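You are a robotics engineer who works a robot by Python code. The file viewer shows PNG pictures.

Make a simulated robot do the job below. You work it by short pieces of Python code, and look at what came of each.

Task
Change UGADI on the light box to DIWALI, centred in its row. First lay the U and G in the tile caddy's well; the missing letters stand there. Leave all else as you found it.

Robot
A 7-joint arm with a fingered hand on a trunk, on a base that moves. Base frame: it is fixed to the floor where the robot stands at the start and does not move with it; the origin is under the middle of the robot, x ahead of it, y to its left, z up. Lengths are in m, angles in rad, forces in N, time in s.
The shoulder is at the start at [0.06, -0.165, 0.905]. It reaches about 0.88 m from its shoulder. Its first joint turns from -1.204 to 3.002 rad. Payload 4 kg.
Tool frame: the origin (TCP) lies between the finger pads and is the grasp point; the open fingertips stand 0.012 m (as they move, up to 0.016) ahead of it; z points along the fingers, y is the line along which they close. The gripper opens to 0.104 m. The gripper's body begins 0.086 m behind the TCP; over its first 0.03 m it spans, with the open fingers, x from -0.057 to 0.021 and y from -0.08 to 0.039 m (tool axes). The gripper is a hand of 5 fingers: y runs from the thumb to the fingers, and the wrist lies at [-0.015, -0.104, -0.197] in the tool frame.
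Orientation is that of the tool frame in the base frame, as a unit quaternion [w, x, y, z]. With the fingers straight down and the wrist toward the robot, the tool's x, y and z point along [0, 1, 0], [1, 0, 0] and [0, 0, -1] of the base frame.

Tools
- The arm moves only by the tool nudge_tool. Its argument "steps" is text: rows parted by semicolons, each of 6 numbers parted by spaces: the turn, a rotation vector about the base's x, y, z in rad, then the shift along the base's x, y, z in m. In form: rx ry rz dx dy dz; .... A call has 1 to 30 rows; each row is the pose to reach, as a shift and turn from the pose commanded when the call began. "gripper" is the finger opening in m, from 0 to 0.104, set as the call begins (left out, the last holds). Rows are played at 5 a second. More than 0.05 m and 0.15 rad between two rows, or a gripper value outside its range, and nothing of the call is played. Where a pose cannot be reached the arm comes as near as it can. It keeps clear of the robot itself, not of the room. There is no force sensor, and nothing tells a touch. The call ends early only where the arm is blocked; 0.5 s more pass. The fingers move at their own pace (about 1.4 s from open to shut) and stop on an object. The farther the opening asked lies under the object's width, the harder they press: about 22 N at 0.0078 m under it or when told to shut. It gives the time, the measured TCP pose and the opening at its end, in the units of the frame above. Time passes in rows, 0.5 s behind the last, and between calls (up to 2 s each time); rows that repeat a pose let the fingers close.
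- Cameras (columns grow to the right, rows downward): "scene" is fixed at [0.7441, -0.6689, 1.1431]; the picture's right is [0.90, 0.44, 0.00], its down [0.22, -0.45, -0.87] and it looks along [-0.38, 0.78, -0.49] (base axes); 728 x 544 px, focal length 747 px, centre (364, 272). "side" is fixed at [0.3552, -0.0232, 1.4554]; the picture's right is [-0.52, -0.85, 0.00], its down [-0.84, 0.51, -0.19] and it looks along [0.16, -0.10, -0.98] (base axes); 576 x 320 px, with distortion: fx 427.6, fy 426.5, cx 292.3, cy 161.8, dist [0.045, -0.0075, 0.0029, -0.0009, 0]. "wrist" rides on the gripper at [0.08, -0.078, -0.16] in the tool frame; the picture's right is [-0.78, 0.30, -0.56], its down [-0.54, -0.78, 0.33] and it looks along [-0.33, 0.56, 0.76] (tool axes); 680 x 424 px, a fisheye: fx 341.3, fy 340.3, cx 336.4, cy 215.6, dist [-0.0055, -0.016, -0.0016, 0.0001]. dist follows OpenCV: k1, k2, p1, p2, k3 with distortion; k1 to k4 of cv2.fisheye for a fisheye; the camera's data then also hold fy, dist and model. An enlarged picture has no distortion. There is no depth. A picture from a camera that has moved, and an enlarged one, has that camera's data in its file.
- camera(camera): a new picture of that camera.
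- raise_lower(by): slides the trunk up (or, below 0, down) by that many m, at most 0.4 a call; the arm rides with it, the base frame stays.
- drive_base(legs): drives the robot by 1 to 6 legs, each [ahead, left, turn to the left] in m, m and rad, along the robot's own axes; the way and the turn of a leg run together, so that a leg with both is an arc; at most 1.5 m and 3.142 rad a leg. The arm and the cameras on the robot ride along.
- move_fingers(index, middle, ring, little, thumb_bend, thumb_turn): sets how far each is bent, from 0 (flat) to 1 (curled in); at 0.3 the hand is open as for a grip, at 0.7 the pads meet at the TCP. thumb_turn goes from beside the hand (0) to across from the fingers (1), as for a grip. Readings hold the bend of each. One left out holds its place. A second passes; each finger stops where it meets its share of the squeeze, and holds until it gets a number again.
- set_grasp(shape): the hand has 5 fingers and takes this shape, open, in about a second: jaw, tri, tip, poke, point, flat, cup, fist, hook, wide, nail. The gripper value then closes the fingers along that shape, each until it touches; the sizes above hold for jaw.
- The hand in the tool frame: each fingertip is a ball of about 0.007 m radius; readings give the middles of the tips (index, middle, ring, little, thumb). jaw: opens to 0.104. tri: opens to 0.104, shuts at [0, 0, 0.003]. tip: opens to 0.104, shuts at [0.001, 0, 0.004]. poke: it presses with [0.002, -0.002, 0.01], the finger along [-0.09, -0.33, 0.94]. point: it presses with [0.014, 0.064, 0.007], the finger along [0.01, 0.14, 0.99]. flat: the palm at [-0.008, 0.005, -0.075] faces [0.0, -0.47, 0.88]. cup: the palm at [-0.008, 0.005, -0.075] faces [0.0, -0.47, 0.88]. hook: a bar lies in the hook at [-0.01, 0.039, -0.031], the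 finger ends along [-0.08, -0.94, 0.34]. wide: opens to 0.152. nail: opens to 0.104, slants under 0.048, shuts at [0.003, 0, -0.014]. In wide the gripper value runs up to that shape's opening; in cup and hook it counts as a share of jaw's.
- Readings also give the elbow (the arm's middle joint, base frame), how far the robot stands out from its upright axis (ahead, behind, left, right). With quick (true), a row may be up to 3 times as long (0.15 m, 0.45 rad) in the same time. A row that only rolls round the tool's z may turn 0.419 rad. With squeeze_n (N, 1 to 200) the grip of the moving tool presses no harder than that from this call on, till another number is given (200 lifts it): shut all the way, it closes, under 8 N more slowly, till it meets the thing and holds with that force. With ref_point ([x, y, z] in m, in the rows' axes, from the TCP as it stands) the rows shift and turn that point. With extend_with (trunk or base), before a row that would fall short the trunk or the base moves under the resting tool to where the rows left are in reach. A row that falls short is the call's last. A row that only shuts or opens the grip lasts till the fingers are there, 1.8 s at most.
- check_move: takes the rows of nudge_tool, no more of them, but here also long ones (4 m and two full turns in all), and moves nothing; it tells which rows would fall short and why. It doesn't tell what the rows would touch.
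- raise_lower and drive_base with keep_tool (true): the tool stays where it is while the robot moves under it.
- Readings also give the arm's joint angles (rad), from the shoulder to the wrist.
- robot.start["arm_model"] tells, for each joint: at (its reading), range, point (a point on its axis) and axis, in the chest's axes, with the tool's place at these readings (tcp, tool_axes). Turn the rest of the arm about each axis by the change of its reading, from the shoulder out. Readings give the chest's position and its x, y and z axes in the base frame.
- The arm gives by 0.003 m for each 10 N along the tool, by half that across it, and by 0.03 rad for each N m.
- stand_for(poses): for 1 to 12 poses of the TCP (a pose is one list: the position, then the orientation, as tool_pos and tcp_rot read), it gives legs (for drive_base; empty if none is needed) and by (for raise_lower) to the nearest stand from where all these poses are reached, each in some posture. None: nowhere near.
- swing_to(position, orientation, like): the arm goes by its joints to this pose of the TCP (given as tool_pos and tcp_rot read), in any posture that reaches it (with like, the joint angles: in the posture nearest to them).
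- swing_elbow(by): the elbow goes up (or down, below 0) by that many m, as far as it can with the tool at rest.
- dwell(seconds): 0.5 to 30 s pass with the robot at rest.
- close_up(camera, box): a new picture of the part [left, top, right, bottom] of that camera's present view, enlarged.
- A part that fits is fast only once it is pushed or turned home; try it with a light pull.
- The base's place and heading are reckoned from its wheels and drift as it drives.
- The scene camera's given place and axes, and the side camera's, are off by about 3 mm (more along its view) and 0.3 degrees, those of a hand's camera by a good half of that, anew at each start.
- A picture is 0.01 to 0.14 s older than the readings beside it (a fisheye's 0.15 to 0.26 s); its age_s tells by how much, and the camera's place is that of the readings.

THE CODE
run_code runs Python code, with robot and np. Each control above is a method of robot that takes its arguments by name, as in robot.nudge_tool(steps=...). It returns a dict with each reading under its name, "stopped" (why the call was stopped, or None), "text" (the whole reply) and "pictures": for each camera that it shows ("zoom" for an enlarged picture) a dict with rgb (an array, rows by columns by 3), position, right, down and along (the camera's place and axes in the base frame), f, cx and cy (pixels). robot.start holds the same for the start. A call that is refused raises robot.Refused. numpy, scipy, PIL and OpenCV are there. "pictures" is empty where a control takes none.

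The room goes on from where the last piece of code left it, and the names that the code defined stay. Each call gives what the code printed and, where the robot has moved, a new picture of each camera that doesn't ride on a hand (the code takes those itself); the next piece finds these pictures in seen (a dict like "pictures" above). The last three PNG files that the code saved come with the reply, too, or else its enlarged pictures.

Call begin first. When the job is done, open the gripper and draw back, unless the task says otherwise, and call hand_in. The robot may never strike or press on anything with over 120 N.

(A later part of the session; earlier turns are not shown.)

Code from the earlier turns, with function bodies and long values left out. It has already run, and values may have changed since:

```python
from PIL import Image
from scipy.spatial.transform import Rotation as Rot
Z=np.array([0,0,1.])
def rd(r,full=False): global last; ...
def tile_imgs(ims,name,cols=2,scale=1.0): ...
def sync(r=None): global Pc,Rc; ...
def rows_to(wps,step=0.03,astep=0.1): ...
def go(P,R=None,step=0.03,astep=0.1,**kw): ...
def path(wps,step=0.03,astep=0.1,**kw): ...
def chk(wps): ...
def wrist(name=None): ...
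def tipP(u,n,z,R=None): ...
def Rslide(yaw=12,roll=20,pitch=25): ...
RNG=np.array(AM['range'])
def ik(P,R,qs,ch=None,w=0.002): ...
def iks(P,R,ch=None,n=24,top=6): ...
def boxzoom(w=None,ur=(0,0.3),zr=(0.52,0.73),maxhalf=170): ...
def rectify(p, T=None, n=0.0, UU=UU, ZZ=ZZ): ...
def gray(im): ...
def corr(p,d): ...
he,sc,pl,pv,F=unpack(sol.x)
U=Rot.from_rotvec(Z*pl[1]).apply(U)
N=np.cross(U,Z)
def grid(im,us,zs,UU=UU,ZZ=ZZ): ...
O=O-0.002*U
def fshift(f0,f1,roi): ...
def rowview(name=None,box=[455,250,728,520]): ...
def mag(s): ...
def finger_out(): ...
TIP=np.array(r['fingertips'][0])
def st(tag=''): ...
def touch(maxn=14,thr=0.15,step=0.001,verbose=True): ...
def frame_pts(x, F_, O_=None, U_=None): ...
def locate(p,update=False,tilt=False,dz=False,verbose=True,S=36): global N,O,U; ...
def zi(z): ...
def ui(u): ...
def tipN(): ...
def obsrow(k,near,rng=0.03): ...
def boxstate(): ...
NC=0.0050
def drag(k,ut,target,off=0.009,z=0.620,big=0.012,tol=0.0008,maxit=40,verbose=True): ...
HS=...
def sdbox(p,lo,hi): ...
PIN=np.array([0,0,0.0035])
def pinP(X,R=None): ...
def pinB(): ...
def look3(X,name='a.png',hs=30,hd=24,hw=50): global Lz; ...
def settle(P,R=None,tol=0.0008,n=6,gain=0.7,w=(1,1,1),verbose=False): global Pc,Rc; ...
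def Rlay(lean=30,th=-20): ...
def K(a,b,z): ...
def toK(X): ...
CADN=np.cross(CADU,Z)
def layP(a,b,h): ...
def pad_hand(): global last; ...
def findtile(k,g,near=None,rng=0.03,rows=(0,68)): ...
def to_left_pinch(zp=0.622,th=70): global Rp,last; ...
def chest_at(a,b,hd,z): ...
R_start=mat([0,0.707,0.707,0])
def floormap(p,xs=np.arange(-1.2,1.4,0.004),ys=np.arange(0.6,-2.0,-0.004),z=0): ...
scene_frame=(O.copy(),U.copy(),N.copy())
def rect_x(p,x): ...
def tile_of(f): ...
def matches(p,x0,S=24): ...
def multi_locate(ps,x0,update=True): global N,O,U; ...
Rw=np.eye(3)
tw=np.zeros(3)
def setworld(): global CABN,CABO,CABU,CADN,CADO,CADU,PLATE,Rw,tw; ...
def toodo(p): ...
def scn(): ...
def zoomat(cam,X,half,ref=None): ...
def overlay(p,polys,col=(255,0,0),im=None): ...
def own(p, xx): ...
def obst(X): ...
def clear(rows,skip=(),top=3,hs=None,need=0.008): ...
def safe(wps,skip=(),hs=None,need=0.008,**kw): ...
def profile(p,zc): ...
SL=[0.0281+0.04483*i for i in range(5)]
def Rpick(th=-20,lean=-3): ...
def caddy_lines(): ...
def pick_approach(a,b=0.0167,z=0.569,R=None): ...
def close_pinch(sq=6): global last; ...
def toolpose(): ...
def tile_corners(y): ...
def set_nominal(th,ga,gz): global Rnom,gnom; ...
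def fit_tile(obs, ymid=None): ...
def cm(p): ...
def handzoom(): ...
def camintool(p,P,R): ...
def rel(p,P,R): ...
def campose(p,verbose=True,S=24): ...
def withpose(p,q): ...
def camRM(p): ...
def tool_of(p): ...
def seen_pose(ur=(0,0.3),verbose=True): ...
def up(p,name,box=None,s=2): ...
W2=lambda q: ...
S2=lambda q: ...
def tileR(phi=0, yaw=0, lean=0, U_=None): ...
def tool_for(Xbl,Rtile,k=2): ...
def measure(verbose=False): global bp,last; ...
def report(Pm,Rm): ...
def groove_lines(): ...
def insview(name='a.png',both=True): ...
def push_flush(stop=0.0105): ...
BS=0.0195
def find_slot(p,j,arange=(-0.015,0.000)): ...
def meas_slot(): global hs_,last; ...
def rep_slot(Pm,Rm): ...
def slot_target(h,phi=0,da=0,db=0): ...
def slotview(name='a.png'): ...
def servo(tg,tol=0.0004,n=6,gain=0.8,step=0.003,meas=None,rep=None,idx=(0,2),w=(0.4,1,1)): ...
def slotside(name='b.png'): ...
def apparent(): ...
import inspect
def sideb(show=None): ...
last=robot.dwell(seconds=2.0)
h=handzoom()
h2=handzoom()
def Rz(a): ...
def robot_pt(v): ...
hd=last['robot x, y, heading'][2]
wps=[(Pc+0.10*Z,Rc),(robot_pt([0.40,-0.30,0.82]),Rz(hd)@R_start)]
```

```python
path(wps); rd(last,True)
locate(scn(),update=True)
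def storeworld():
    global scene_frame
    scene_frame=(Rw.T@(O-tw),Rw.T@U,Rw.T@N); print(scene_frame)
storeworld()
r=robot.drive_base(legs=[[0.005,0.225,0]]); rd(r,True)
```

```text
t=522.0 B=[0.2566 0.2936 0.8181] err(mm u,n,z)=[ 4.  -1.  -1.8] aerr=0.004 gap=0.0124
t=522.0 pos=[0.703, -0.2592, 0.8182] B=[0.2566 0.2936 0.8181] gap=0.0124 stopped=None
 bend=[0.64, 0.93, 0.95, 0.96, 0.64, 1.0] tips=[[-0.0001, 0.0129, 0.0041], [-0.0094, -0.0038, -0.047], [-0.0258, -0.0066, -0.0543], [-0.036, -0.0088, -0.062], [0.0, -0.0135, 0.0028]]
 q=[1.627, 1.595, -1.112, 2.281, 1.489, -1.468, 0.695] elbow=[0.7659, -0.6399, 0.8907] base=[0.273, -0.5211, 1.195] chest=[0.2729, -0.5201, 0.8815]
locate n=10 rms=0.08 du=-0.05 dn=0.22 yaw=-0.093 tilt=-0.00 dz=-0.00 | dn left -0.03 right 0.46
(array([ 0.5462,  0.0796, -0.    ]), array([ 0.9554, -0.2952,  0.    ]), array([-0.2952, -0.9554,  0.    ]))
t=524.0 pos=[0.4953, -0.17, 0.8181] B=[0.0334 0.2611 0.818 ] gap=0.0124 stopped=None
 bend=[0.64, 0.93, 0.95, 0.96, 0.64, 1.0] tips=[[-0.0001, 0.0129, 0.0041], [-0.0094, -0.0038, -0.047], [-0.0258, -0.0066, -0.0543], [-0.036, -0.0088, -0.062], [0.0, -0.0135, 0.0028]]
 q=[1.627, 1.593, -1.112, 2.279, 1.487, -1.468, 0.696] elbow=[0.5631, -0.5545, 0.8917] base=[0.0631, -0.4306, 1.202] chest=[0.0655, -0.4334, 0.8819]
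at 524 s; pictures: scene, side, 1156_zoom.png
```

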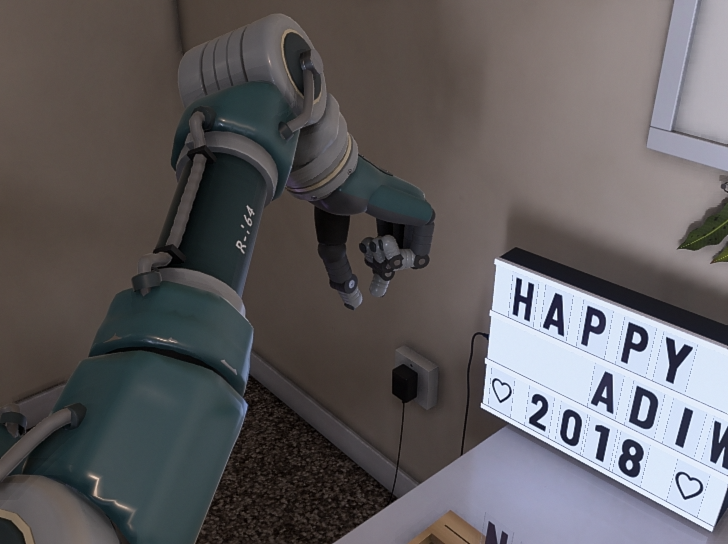

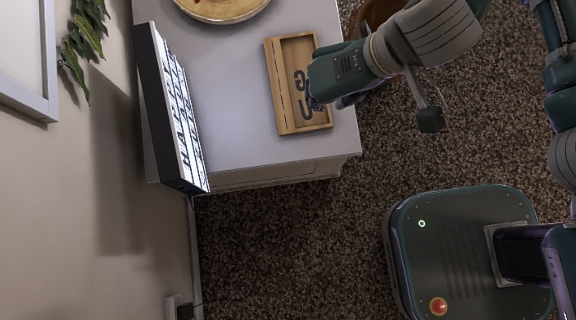

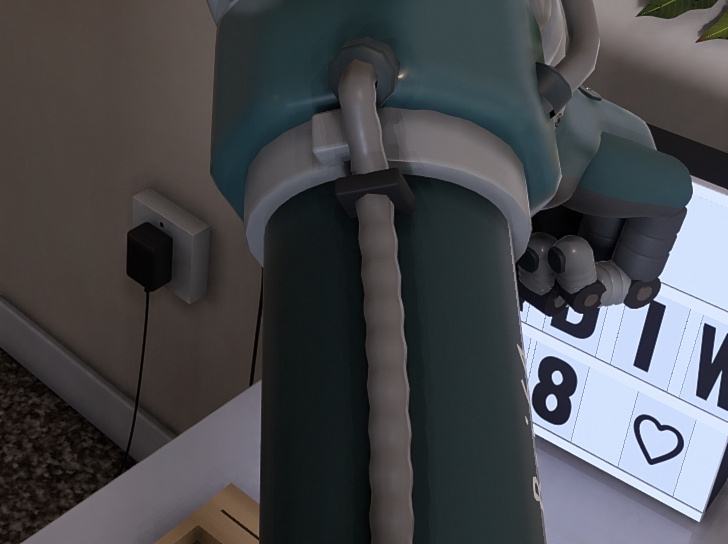

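```python
locate(scn(),update=True); storeworld()
print(robot.start['elbow'],robot.start['stands out'],last['stands out'])
x,y,hd=last['robot x, y, heading']; print(Rz(-hd)@(np.array(last['elbow'])-[x,y,0]))
import glob,os
print(sorted(glob.glob('*.png'),key=os.path.getmtime)[-10:])
```

```text
locate n=63 rms=0.18 du=0.12 dn=0.07 yaw=0.074 tilt=0.00 dz=-0.00 | dn left 0.26 right -0.12
(array([ 0.5462,  0.0793, -0.    ]), array([ 0.9558, -0.294 ,  0.    ]), array([-0.294 , -0.9558,  0.    ]))
[0.0779, -0.4995, 0.8283] [0.471, 0.24, 0.24, 0.574] [0.444, 0.24, 0.24, 0.576]
[ 0.0647 -0.511   0.8917]
['b.png', 'c.png', 'a.png']
at 524 s; pictures: 1159_zoom.png
```

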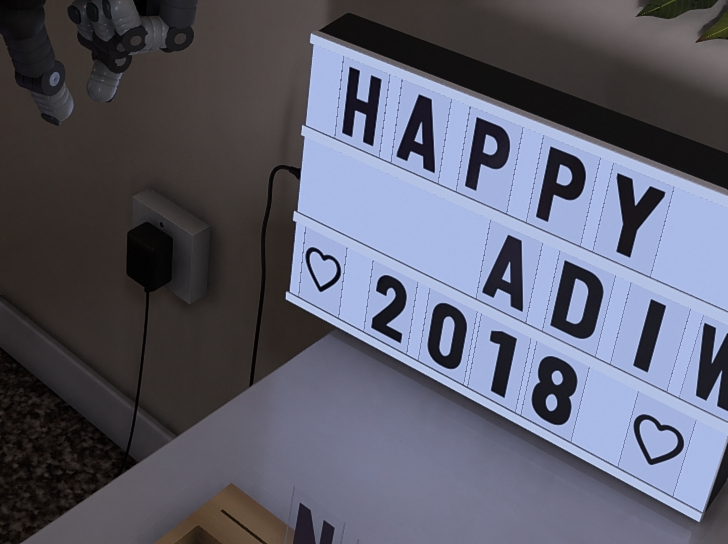

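```python
r=robot.swing_elbow(by=-0.04); rd(r,True)
r=robot.drive_base(legs=[[0,0,-1.17]]); rd(r,True)
hd=last['robot x, y, heading'][2]; x,y,_=last['robot x, y, heading']
d=Rz(-hd)@(tw-np.array([x,y,0])); print(d, hd-0.0364)
```

```text
t=525.4 pos=[0.495, -0.1698, 0.8185] B=[0.0326 0.2608 0.8184] gap=0.0124 stopped=None
 bend=[0.64, 0.93, 0.95, 0.96, 0.64, 1.0] tips=[[-0.0001, 0.0129, 0.0041], [-0.0094, -0.0038, -0.047], [-0.0258, -0.0066, -0.0543], [-0.036, -0.0088, -0.062], [0.0, -0.0135, 0.0028]]
 q=[1.637, 1.587, -1.105, 2.272, 1.496, -1.482, 0.695] elbow=[0.5596, -0.5486, 0.8887] base=[0.0655, -0.4361, 1.203] chest=[0.0669, -0.4331, 0.8788]
t=528.7 pos=[0.4616, -0.7452, 0.8199] B=[0.1494 0.8252 0.8198] gap=0.0124 stopped=None
 bend=[0.64, 0.93, 0.95, 0.96, 0.64, 1.0] tips=[[-0.0001, 0.0129, 0.0041], [-0.0094, -0.0038, -0.047], [-0.0258, -0.0066, -0.0543], [-0.036, -0.0088, -0.062], [0.0, -0.0135, 0.0028]]
 q=[1.635, 1.587, -1.107, 2.274, 1.496, -1.48, 0.695] elbow=[0.1287, -0.9405, 0.8864] base=[0.0663, -0.4306, -0.013] chest=[0.0633, -0.437, 0.8792]
[-0.0837  0.4209  0.0001] -0.0494
at 529 s; pictures: scene, side
```

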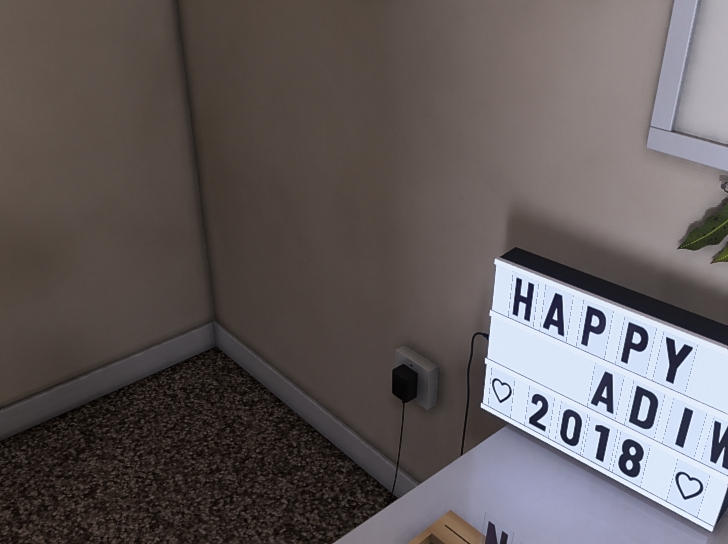

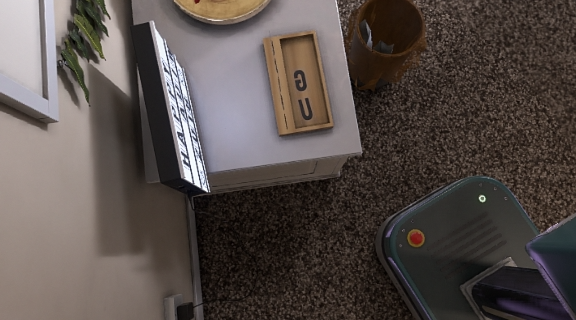

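```python
r=robot.drive_base(legs=[[-0.072,0.428,0]]); rd(r,True); sync()
r=robot.raise_lower(by=0.02); rd(r,True); sync()
w=wrist(); Image.fromarray(w['rgb']).save('a.png')
```

```text
t=531.4 pos=[0.3964, -0.3136, 0.8186] B=[-0.0254  0.4252  0.8185] gap=0.0124 stopped=None
 bend=[0.64, 0.93, 0.95, 0.96, 0.64, 1.0] tips=[[-0.0001, 0.0129, 0.0041], [-0.0094, -0.0038, -0.047], [-0.0258, -0.0066, -0.0543], [-0.036, -0.0088, -0.062], [0.0, -0.0135, 0.0028]]
 q=[1.635, 1.588, -1.107, 2.272, 1.496, -1.48, 0.693] elbow=[0.0627, -0.5041, 0.887] base=[-0.0036, 0.0041, -0.017] chest=[0.0011, -0.0019, 0.8787]
t=532.3 pos=[0.3977, -0.3114, 0.8382] B=[-0.0247  0.4228  0.8381] gap=0.0124 stopped=None
 bend=[0.64, 0.93, 0.95, 0.96, 0.64, 1.0] tips=[[-0.0001, 0.0129, 0.0041], [-0.0094, -0.0038, -0.047], [-0.0258, -0.0066, -0.0543], [-0.036, -0.0088, -0.062], [0.0, -0.0135, 0.0028]]
 q=[1.646, 1.587, -1.115, 2.272, 1.496, -1.484, 0.693] elbow=[0.0632, -0.5051, 0.907] base=[0.0007, 0.0062, -0.016] chest=[0.0011, -0.0001, 0.8964]
at 532 s; pictures: scene, side, a.png
```

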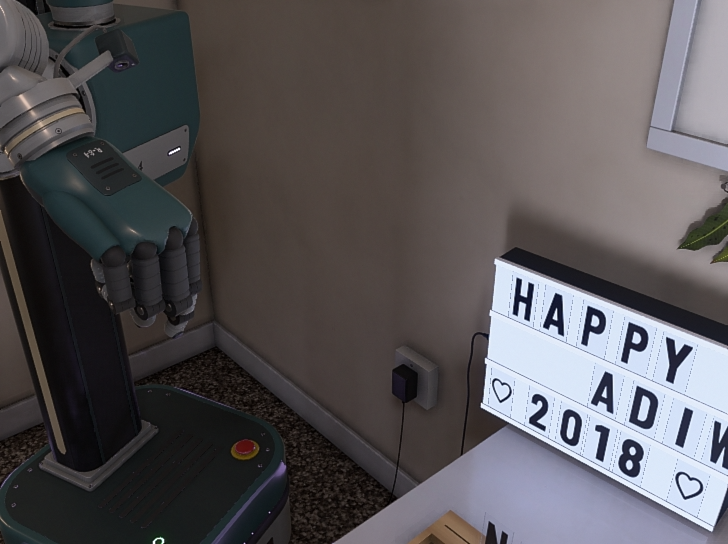

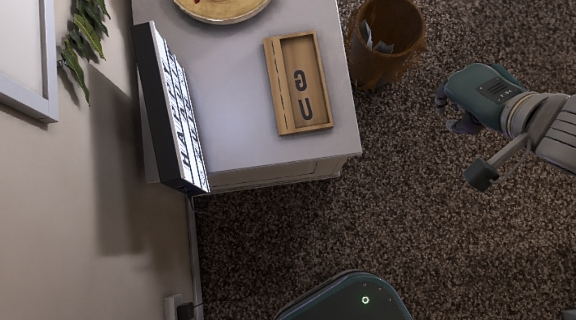

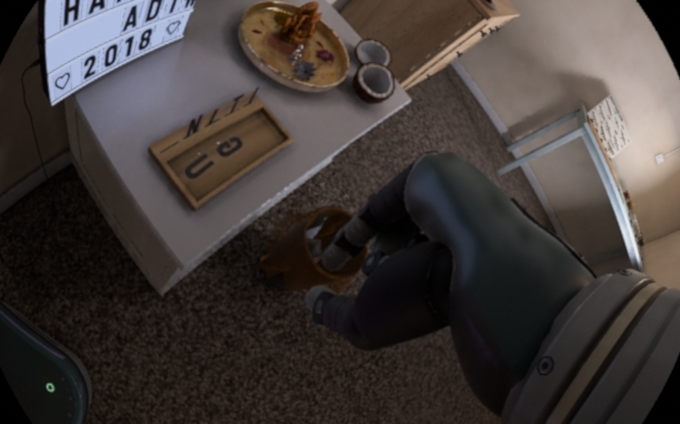

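```python
O,U,N=[v.copy() for v in scene_frame]; setworld()
pad_hand(); sync()
Rs=Rslide(-24,22,8)
wps=[(tipP(0.08,0.20,0.74),Rs)]
clear(rows_to(wps)); chk(wps+[(tipP(0.15,0.01,0.62),Rs),(tipP(0.29,0.01,0.62),Rs),(tipP(0.0,0.01,0.62),Rs)])
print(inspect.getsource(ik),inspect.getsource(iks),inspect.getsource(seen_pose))
```

```text
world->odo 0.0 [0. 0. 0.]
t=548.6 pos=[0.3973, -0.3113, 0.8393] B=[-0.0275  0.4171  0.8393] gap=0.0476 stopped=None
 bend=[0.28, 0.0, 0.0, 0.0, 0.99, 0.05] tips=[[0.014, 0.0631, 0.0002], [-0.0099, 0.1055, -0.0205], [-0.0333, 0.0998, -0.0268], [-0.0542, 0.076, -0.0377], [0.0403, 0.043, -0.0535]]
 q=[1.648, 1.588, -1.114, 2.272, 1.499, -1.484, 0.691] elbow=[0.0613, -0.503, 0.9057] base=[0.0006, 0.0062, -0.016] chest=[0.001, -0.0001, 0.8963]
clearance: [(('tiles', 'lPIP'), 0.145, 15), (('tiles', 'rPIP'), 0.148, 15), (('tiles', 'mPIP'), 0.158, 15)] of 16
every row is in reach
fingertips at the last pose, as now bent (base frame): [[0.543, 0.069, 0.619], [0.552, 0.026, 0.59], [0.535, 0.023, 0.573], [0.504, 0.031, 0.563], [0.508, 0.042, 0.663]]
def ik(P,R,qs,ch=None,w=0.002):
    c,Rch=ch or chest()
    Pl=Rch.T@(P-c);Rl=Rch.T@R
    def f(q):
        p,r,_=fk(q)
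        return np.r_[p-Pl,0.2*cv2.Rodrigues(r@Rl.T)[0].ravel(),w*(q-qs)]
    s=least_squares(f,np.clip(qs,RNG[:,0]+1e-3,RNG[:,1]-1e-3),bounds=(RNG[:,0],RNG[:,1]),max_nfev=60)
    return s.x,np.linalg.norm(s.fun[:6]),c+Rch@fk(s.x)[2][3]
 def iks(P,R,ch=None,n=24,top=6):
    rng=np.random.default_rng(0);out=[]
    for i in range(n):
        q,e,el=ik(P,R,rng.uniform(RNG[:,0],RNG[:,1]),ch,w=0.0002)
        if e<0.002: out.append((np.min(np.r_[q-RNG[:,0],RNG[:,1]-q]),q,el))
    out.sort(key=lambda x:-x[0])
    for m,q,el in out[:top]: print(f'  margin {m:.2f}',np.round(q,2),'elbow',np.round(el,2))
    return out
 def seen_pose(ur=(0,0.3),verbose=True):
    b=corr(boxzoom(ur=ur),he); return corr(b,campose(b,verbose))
at 549 s; pictures: scene, side
```

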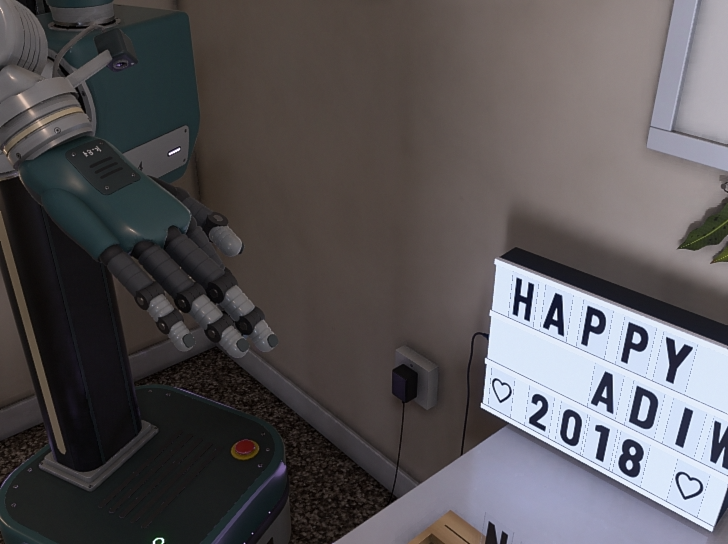

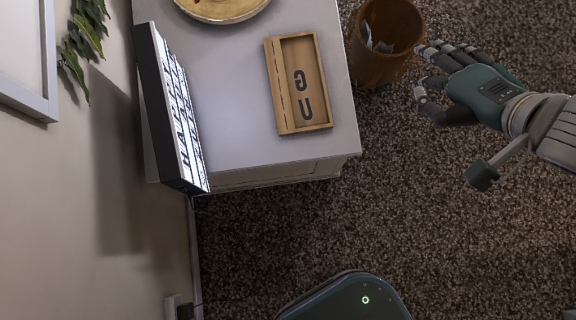

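```python
print(HS)
path(wps); rd(last,True); last=robot.dwell(seconds=0.5); sync()
p1=corr(boxzoom(),he); Image.fromarray(p1['rgb']).save('a.png')
x=locate(p1,dz=True,S=70)
for u in (0.0,0.15,0.29): print(u); iks(tipP(u,0.005,0.62),Rs,top=2)
```

```text
[('itip', (0, 0.012, 0.004), 0.008), ('iDIP', (0.003, 0.024, -0.012), 0.009), ('iPIP', (0.006, 0.03, -0.035), 0.011), ('iMCP', (0.01, 0.025, -0.078), 0.013), ('mPIP', (-0.012, 0.015, -0.025), 0.012), ('rPIP', (-0.033, 0.012, -0.027), 0.012), ('lPIP', (-0.048, 0.008, -0.033), 0.012), ('mMCP', (-0.012, 0.025, -0.075), 0.013), ('rMCP', (-0.034, 0.022, -0.078), 0.013), ('lMCP', (-0.048, 0.015, -0.085), 0.013), ('ttip', (0, -0.012, 0.003), 0.008), ('tIP', (0, -0.028, -0.02), 0.011), ('tMCP', (0.005, -0.04, -0.05), 0.014), ('tB', (0.01, -0.04, -0.09), 0.02), ('palm', (-0.015, -0.01, -0.1), 0.04), ('palm2', (-0.015, -0.05, -0.14), 0.045), ('wrist', (-0.015, -0.104, -0.197), 0.055), ('cam', (0.085, -0.083, -0.167), 0.028)]
t=552.3 B=[0.0205 0.1771 0.7448] err(mm u,n,z)=[ 0.3  1.2 -0.3] aerr=0.005 gap=0.0476
t=552.3 pos=[0.5137, -0.096, 0.7448] B=[0.0205 0.1771 0.7448] gap=0.0476 stopped=None
 bend=[0.28, 0.0, 0.0, 0.0, 0.99, 0.05] tips=[[0.014, 0.0631, 0.0002], [-0.0099, 0.1055, -0.0205], [-0.0333, 0.0998, -0.0268], [-0.0542, 0.076, -0.0377], [0.0403, 0.043, -0.0535]]
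 q=[1.082, 1.168, -1.358, 2.414, 0.162, -1.011, 2.974] elbow=[0.1887, -0.4753, 0.8254] base=[0.0007, 0.0062, -0.016] chest=[0.0005, -0.0003, 0.8951]
locate n=54 rms=0.24 du=-6.49 dn=-4.96 yaw=0.786 tilt=0.00 dz=-1.68 | dn left -2.93 right -7.00
0.0
  margin 0.19 [ 0.04  0.04 -0.72  2.08  2.68  1.03 -1.  ] elbow [ 0.09 -0.16  0.56]
  margin 0.14 [-0.17 -0.25 -0.51  2.08  2.72  0.86 -1.42] elbow [ 0.02 -0.07  0.57]
0.15
  margin 0.25 [ 0.25 -0.15 -0.33  1.73 -0.14 -0.85  1.72] elbow [ 0.16 -0.11  0.58]
  margin 0.13 [ 1.34  0.45 -1.89  1.73 -0.04 -1.01 -2.87] elbow [ 0.36 -0.3   0.82]
0.29
  margin 0.61 [ 0.79  0.21 -0.78  1.2   0.1  -0.63  2.25] elbow [ 0.31 -0.22  0.67]
  margin 0.32 [ 0.63 -0.08 -0.25  1.2   0.08 -0.66  1.66] elbow [ 0.27 -0.13  0.63]
at 553 s; pictures: scene, side, a.png
```

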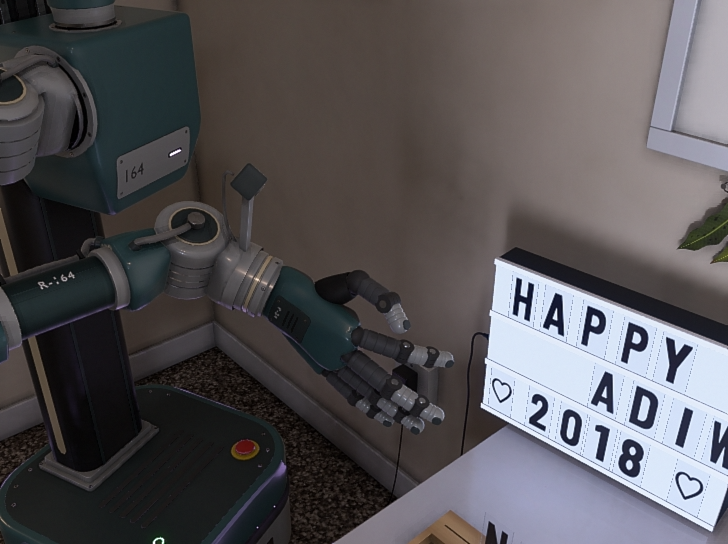

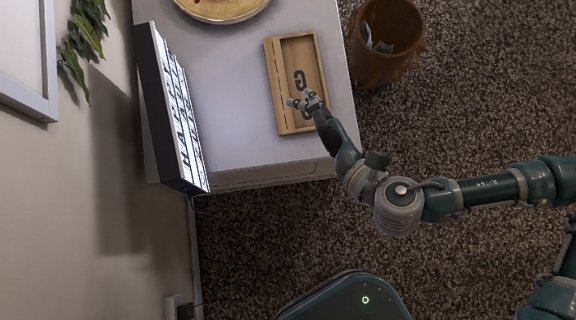

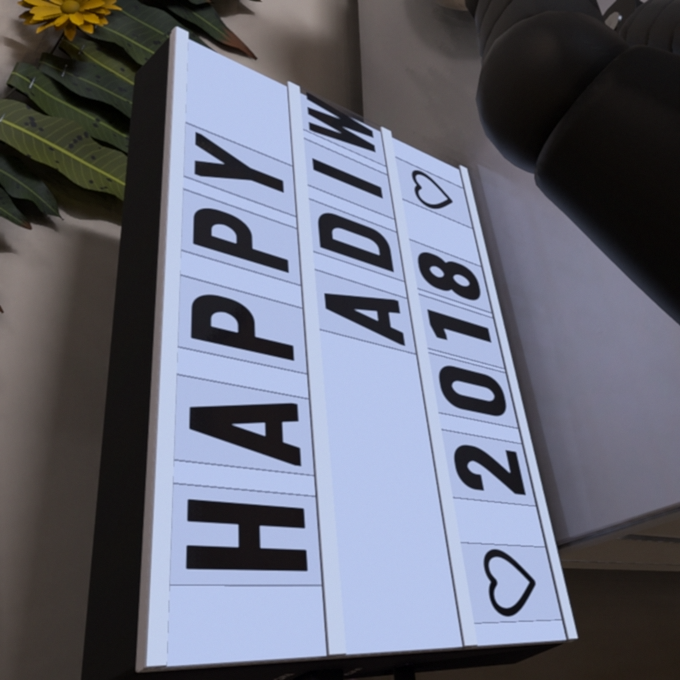

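```python
print(RNG)
ps=[p1]
for (u,n,z) in [(0.15,0.11,0.68),(0.16,0.05,0.635)]:
    wps=[(tipP(u,n,z),Rs)]; safe(wps); last=robot.dwell(seconds=0.5); print(last['joint angles'],last['elbow']); ps.append(corr(boxzoom(),he))
y=multi_locate(ps,x); setworld(); Rs=Rslide(-24,22,8)
locate(scn()); print(tipN())
```

```text
[[-1.1519  2.9671]
 [-0.4014  2.5656]
 [-2.5656  2.5656]
 [ 0.0349  2.5133]
 [-2.8623  2.8623]
 [-2.0071  2.0071]
 [-3.002   3.002 ]]
clearance: [(('box', 'ttip'), 0.067, 4), (('tiles', 'lMCP'), 0.075, 4), (('box', 'itip'), 0.076, 4)] of 5
t=554.2 B=[0.0913 0.0881 0.6874] err(mm u,n,z)=[1.1 2.2 2.3] aerr=0.005 gap=0.0475
[0.747, 0.733, -1.025, 2.021, 0.084, -0.979, 2.667] [0.2386, -0.3837, 0.712]
clearance: [(('box', 'ttip'), 0.007, 2), (('box', 'itip'), 0.016, 2), (('box', 'tIP'), 0.019, 2)] of 3
Traceback (most recent call last):
  File "code113", line 4, in <module>
    wps=[(tipP(u,n,z),Rs)]; safe(wps); last=robot.dwell(seconds=0.5); print(last['joint angles'],last['elbow']); ps.append(corr(boxzoom(),he))
                            ~~~~^^^^^
  File "code74", line 17, in safe
    clear(rows_to(wps),skip=skip,hs=hs,need=need); return path(wps,**kw)
    ~~~~~^^^^^^^^^^^^^^^^^^^^^^^^^^^^^^^^^^^^^^^^
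  File "code74", line 15, in clear
    if srt[0][1][0]<need: raise RuntimeError('too close')
                          ^^^^^^^^^^^^^^^^^^^^^^^^^^^^^^^
RuntimeError: too close
at 555 s; pictures: scene, side, 1186_zoom.png
```

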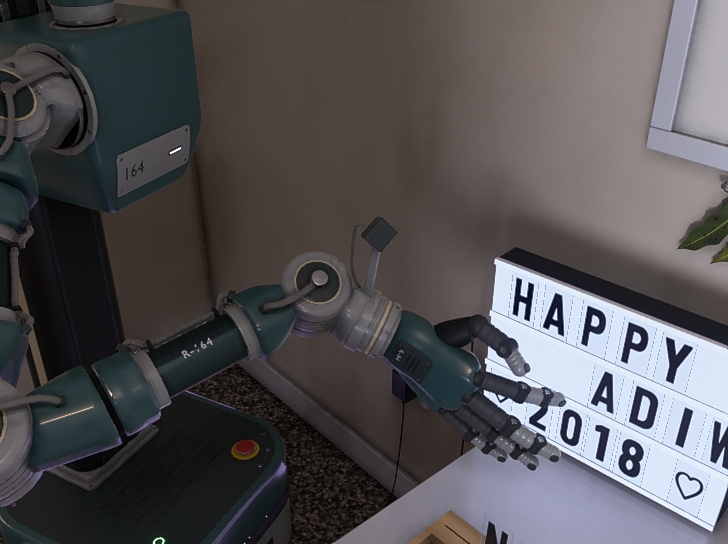

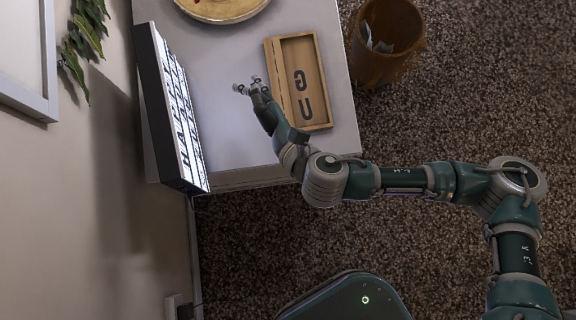

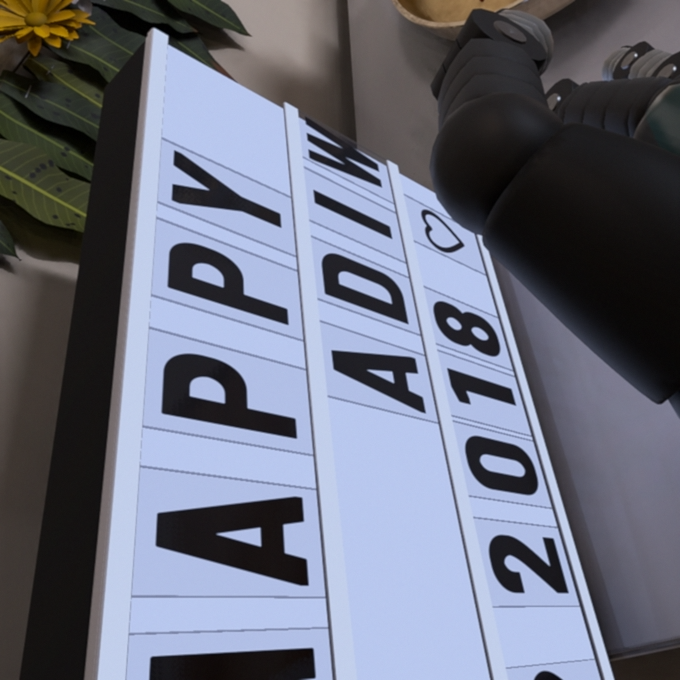

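```python
ft=np.array(last['fingertips']); d_=dict((a,(b,c)) for a,b,c in HS)
HP=[(n_,tuple(ft[i]),0.008) for i,n_ in ((1,'mtip'),(2,'rtip'),(3,'ltip'),(4,'ttip'))]+[(k,)+d_[k] for k in ('iMCP','mMCP','rMCP','lMCP','tB','palm','palm2','wrist','cam')]+[('tMCP',(0.035,-0.005,-0.075),0.016)]
safe([(tipP(0.16,0.05,0.635),Rs)],hs=HP); last=robot.dwell(seconds=0.5); print(last['joint angles'],last['elbow']); ps.append(corr(boxzoom(),he))
safe([(tipP(0.06,0.07,0.635),Rs)],hs=HP); last=robot.dwell(seconds=0.5); print(last['joint angles'],last['elbow']); ps.append(corr(boxzoom(),he))
y=multi_locate(ps,x); setworld(); Rs=Rslide(-24,22,8)
locate(scn()); print(tipN())
for u in (0.0,0.15,0.29): 
    try: clear([(tipP(u,0.005,0.62),Rs)],hs=HP,top=5)
    except Exception as e: print(e)
```

```text
clearance: [(('tiles', 'ltip'), 0.059, 0), (('cab', 'ltip'), 0.06, 2), (('box', 'tB'), 0.067, 2)] of 3
t=555.7 B=[0.1015 0.0254 0.6412] err(mm u,n,z)=[ 1.3 -0.5  1.1] aerr=0.006 gap=0.0475
[0.682, 0.508, -1.012, 1.817, -0.054, -0.939, 2.628] [0.2549, -0.3187, 0.6671]
clearance: [(('cab', 'ltip'), 0.06, 0), (('cab', 'rtip'), 0.069, 0), (('box', 'tB'), 0.072, 0)] of 4
t=557.4 B=[-0.0002  0.0463  0.6435] err(mm u,n,z)=[-0.4  0.4  3.4] aerr=0.006 gap=0.0476
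[0.464, 0.539, -0.99, 2.129, -0.216, -1.124, 2.627] [0.198, -0.3265, 0.6349]
rms 0.2393387000026333 du,dn,yaw,dz [-6.8247 -6.0436  0.82    0.5202]
tn [ 0.1  0.2 -0.2 -0.1  0.  -0.  -0.   0.1 -0.  -0.1  0.1] tu [ 0.2  0.1  0.  -0.1 -0.2 -0.   0.1  0.   0.   0.1 -0. ]
[[-0.8 -1.2 -0.8 -1.9 -0.2 -0.6]
 [ 1.4  0.7  0.4  0.1  1.2 -0.8]
 [ 0.1 -2.1  0.9 -0.1  0.2  0.6]
 [-0.6 -0.8  1.   0.6 -0.7  1. ]]
world->odo 0.8199056710473851 [-0.0042 -0.0021  0.0005]
locate n=63 rms=0.18 du=-0.00 dn=-0.03 yaw=-0.004 tilt=0.00 dz=-0.00 | dn left -0.04 right -0.02
[0.0654 0.0746 0.6382]
clearance: [(('box', 'mtip'), 0.032, 0), (('box', 'ttip'), 0.038, 0), (('box', 'rtip'), 0.039, 0), (('box', 'ltip'), 0.049, 0), (('cab', 'rtip'), 0.065, 0)] of 1
clearance: [(('box', 'tB'), 0.022, 0), (('box', 'tMCP'), 0.023, 0), (('box', 'palm'), 0.026, 0), (('box', 'ttip'), 0.03, 0), (('box', 'mtip'), 0.032, 0)] of 1
clearance: [(('box', 'tB'), 0.022, 0), (('box', 'tMCP'), 0.023, 0), (('box', 'palm'), 0.026, 0), (('box', 'ttip'), 0.03, 0), (('box', 'mtip'), 0.034, 0)] of 1
at 558 s; pictures: scene, side, 1191_zoom.png, 1195_zoom.png, 1196_zoom.png
```

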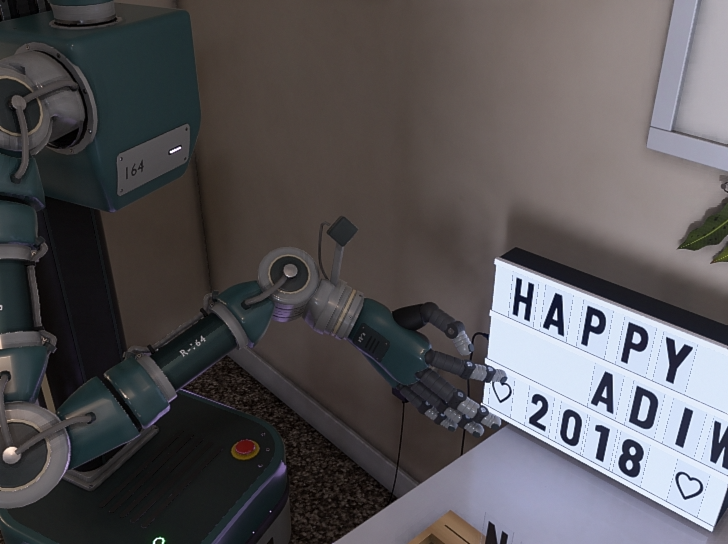

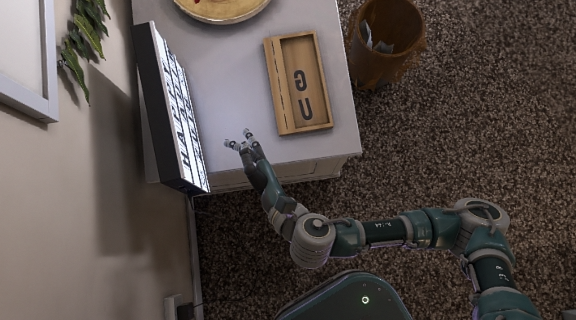

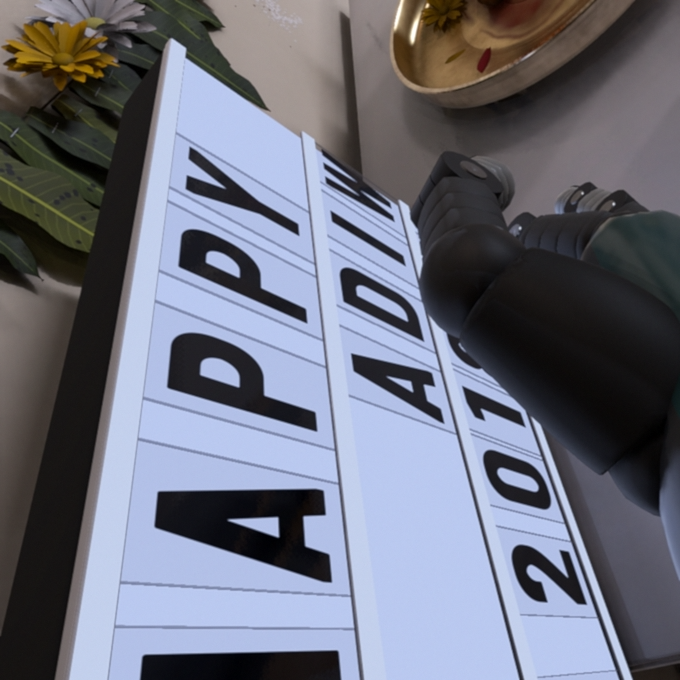

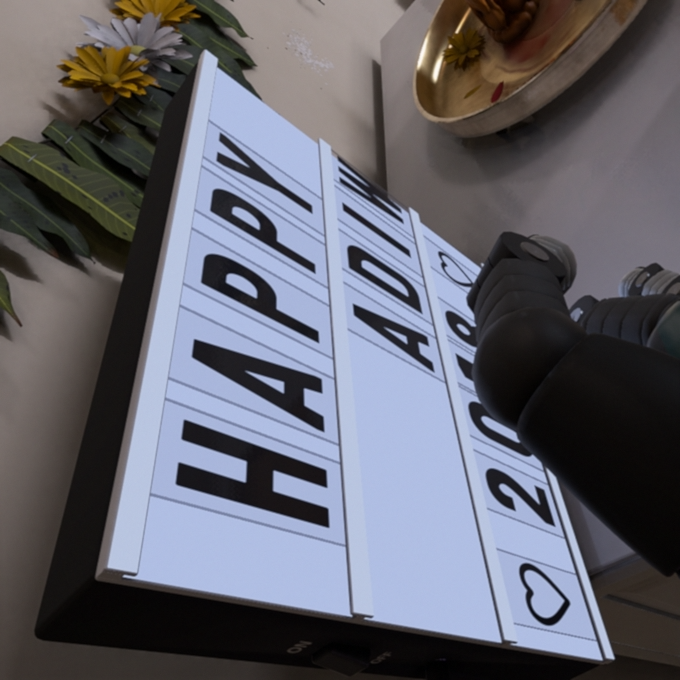

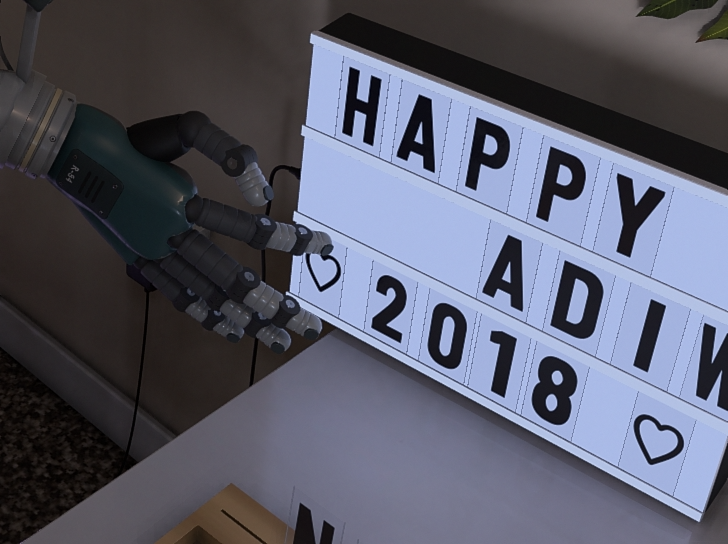

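```python
x,im=boxstate(); g=gray(im)
print([ (k,findtile(k,g,u_,0.015)) for k,u_ in (('A',0.1556),('D',0.2009),('I',0.2444))])
safe([(tipP(0.165,0.035,0.62),Rs)],hs=HP); sync(); go(tipP(0.165,0.02,0.62),Rs,quiet=True); print(tipN())
uA=drag('A',0.1556,0.08)
```

```text
[('A', (0.1552, 0.0003, 1.0)), ('D', (0.2005, 0.0003, 1.0)), ('I', (0.244, 0.0, 1.0))]
clearance: [(('cab', 'ltip'), 0.045, 3), (('box', 'tB'), 0.052, 3), (('box', 'tMCP'), 0.053, 3)] of 4
t=559.1 B=[0.1061 0.0127 0.6261] err(mm u,n,z)=[0.9 1.8 0.9] aerr=0.002 gap=0.0475
[0.1645 0.0209 0.6182]
  touch [0.1649 0.0059 0.6182] dn -0.38 (0.1555, 0.0003, 1.0)
  tip [0.1521 0.0045 0.6203] tile (0.1435, 0.0008, 1.0) ratio 1.00 dn -0.69 tilt 0.59
  tip [0.1405 0.0043 0.6191] tile (0.1337, 0.0008, 1.0) ratio 0.82 dn -0.66 tilt 0.66
  tip [0.1293 0.0044 0.6197] tile (0.124, 0.0008, 1.0) ratio 0.81 dn -0.67 tilt 0.07
  tip [0.1169 0.0049 0.62  ] tile (0.1122, 0.0015, 1.0) ratio 0.98 dn -0.55 tilt 0.13
  tip [0.1053 0.0039 0.6186] tile (0.1062, 0.001, 0.99) ratio 0.50 dn -0.59 tilt 0.12
  tip [0.0913 0.0035 0.6195] tile (0.0983, 0.0008, 1.0) ratio 0.66 dn -0.79 tilt 0.15
  tip [0.0803 0.0047 0.6197] tile (0.088, 0.0013, 1.0) ratio 0.86 dn -1.39 tilt 0.83
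  tip [0.0745 0.0028 0.6197] tile (0.0822, 0.0013, 1.0) ratio 1.16 dn -0.84 tilt 0.38
  tip [0.0723 0.0046 0.62  ] tile (0.08, 0.0018, 1.0) ratio 1.00 dn -0.76 tilt 0.08
locate n=63 rms=0.24 du=-0.17 dn=-0.72 yaw=-0.050 tilt=0.00 dz=-0.00 | dn left -0.85 right -0.59
A at (0.078, 0.0, 1.0)
at 577 s; pictures: scene, side, 1235_zoom.png, 1237_zoom.png, 1238_zoom.png
```

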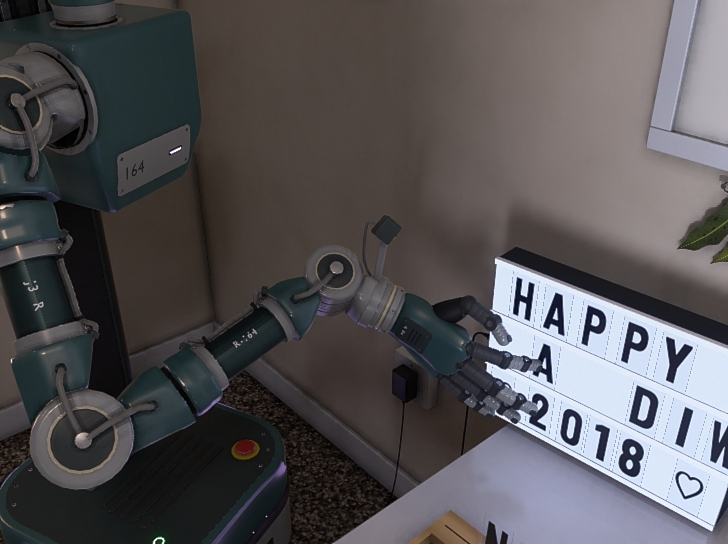

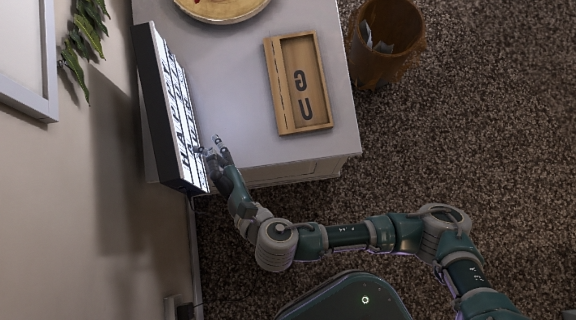

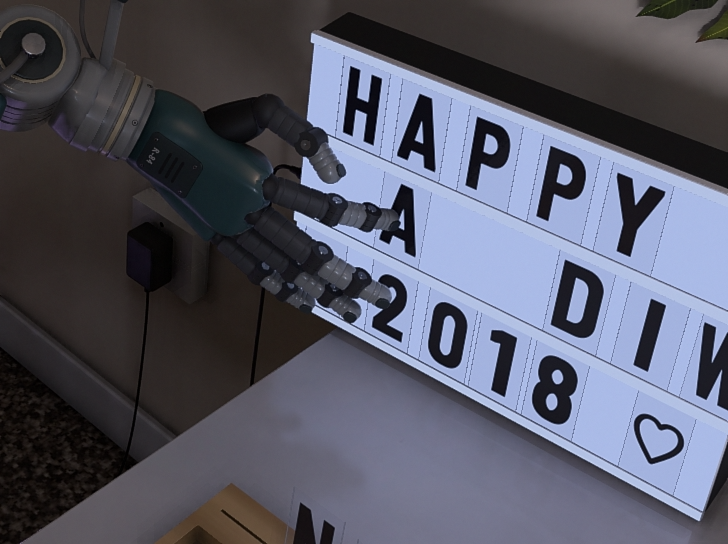

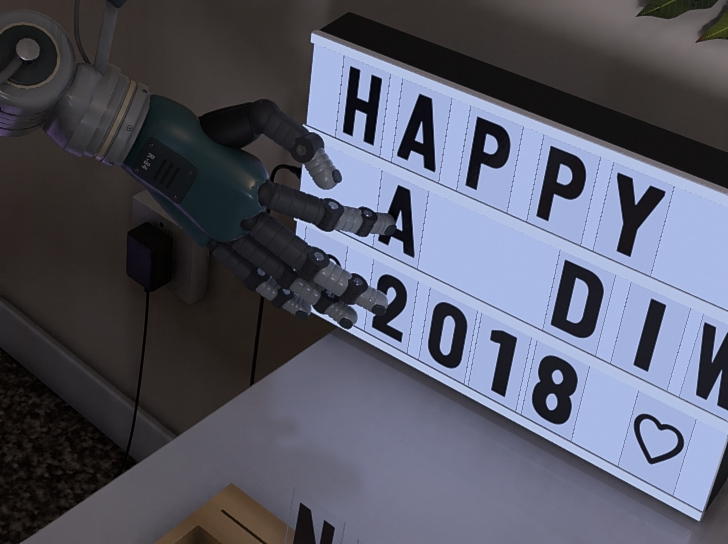

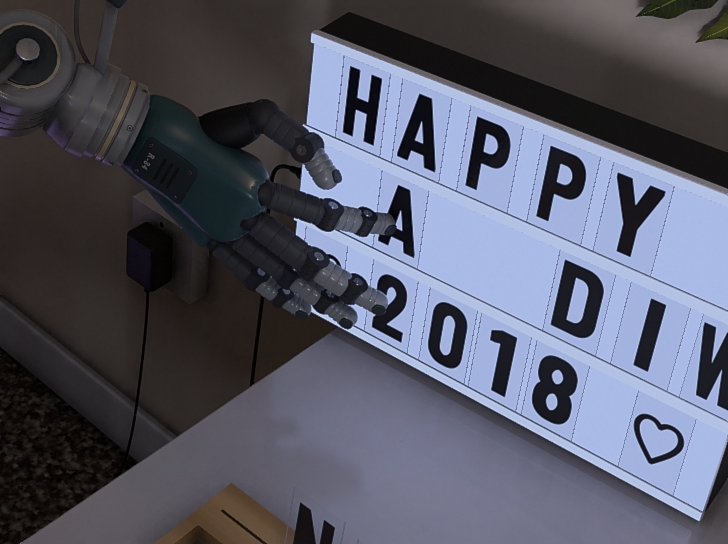

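```python
uA=drag('A',uA,0.016)
Image.fromarray(grid(rectify(scn())[0][zi(0.735):zi(0.51)],np.arange(-0.03,0.34,0.01),[])).save('a.png')
```

```text
touch [0.087  0.0039 0.6199] dn 0.01 (0.079, 0.001, 1.0)
  tip [0.0753 0.0046 0.6196] tile (0.0715, 0.0013, 1.0) ratio 0.63 dn 0.06 tilt 0.16
  tip [0.0632 0.005  0.6208] tile (0.0598, 0.002, 1.0) ratio 0.97 dn 0.05 tilt 0.16
  tip [0.0498 0.0041 0.6197] tile (0.0482, 0.0013, 1.0) ratio 0.97 dn -1.19 tilt 0.10
  tip [0.0378 0.0053 0.62  ] tile (0.038, 0.0013, 1.0) ratio 0.85 dn -1.29 tilt 0.10
  tip [0.0264 0.003  0.6197] tile (0.0283, 0.0013, 0.99) ratio 0.81 dn -1.35 tilt 0.10
  tip [0.0146 0.0019 0.6201] tile (0.023, 0.002, 1.0) ratio 0.44 dn -1.42 tilt 0.10
  touch [0.0329 0.0042 0.6177] dn 0.07 (0.022, 0.0008, 1.0)
  tip [0.0264 0.0057 0.6202] tile (0.0183, 0.0015, 0.99) ratio 0.74 dn 0.10 tilt 0.17
  tip [0.0241 0.0045 0.6197] tile (0.0158, 0.001, 1.0) ratio 1.09 dn 0.10 tilt 0.17
locate n=63 rms=0.20 du=-0.01 dn=-0.04 yaw=-0.006 tilt=0.00 dz=-0.00 | dn left -0.05 right -0.02
A at (0.016, 0.001, 1.0)
at 595 s; pictures: scene, side, a.png
```

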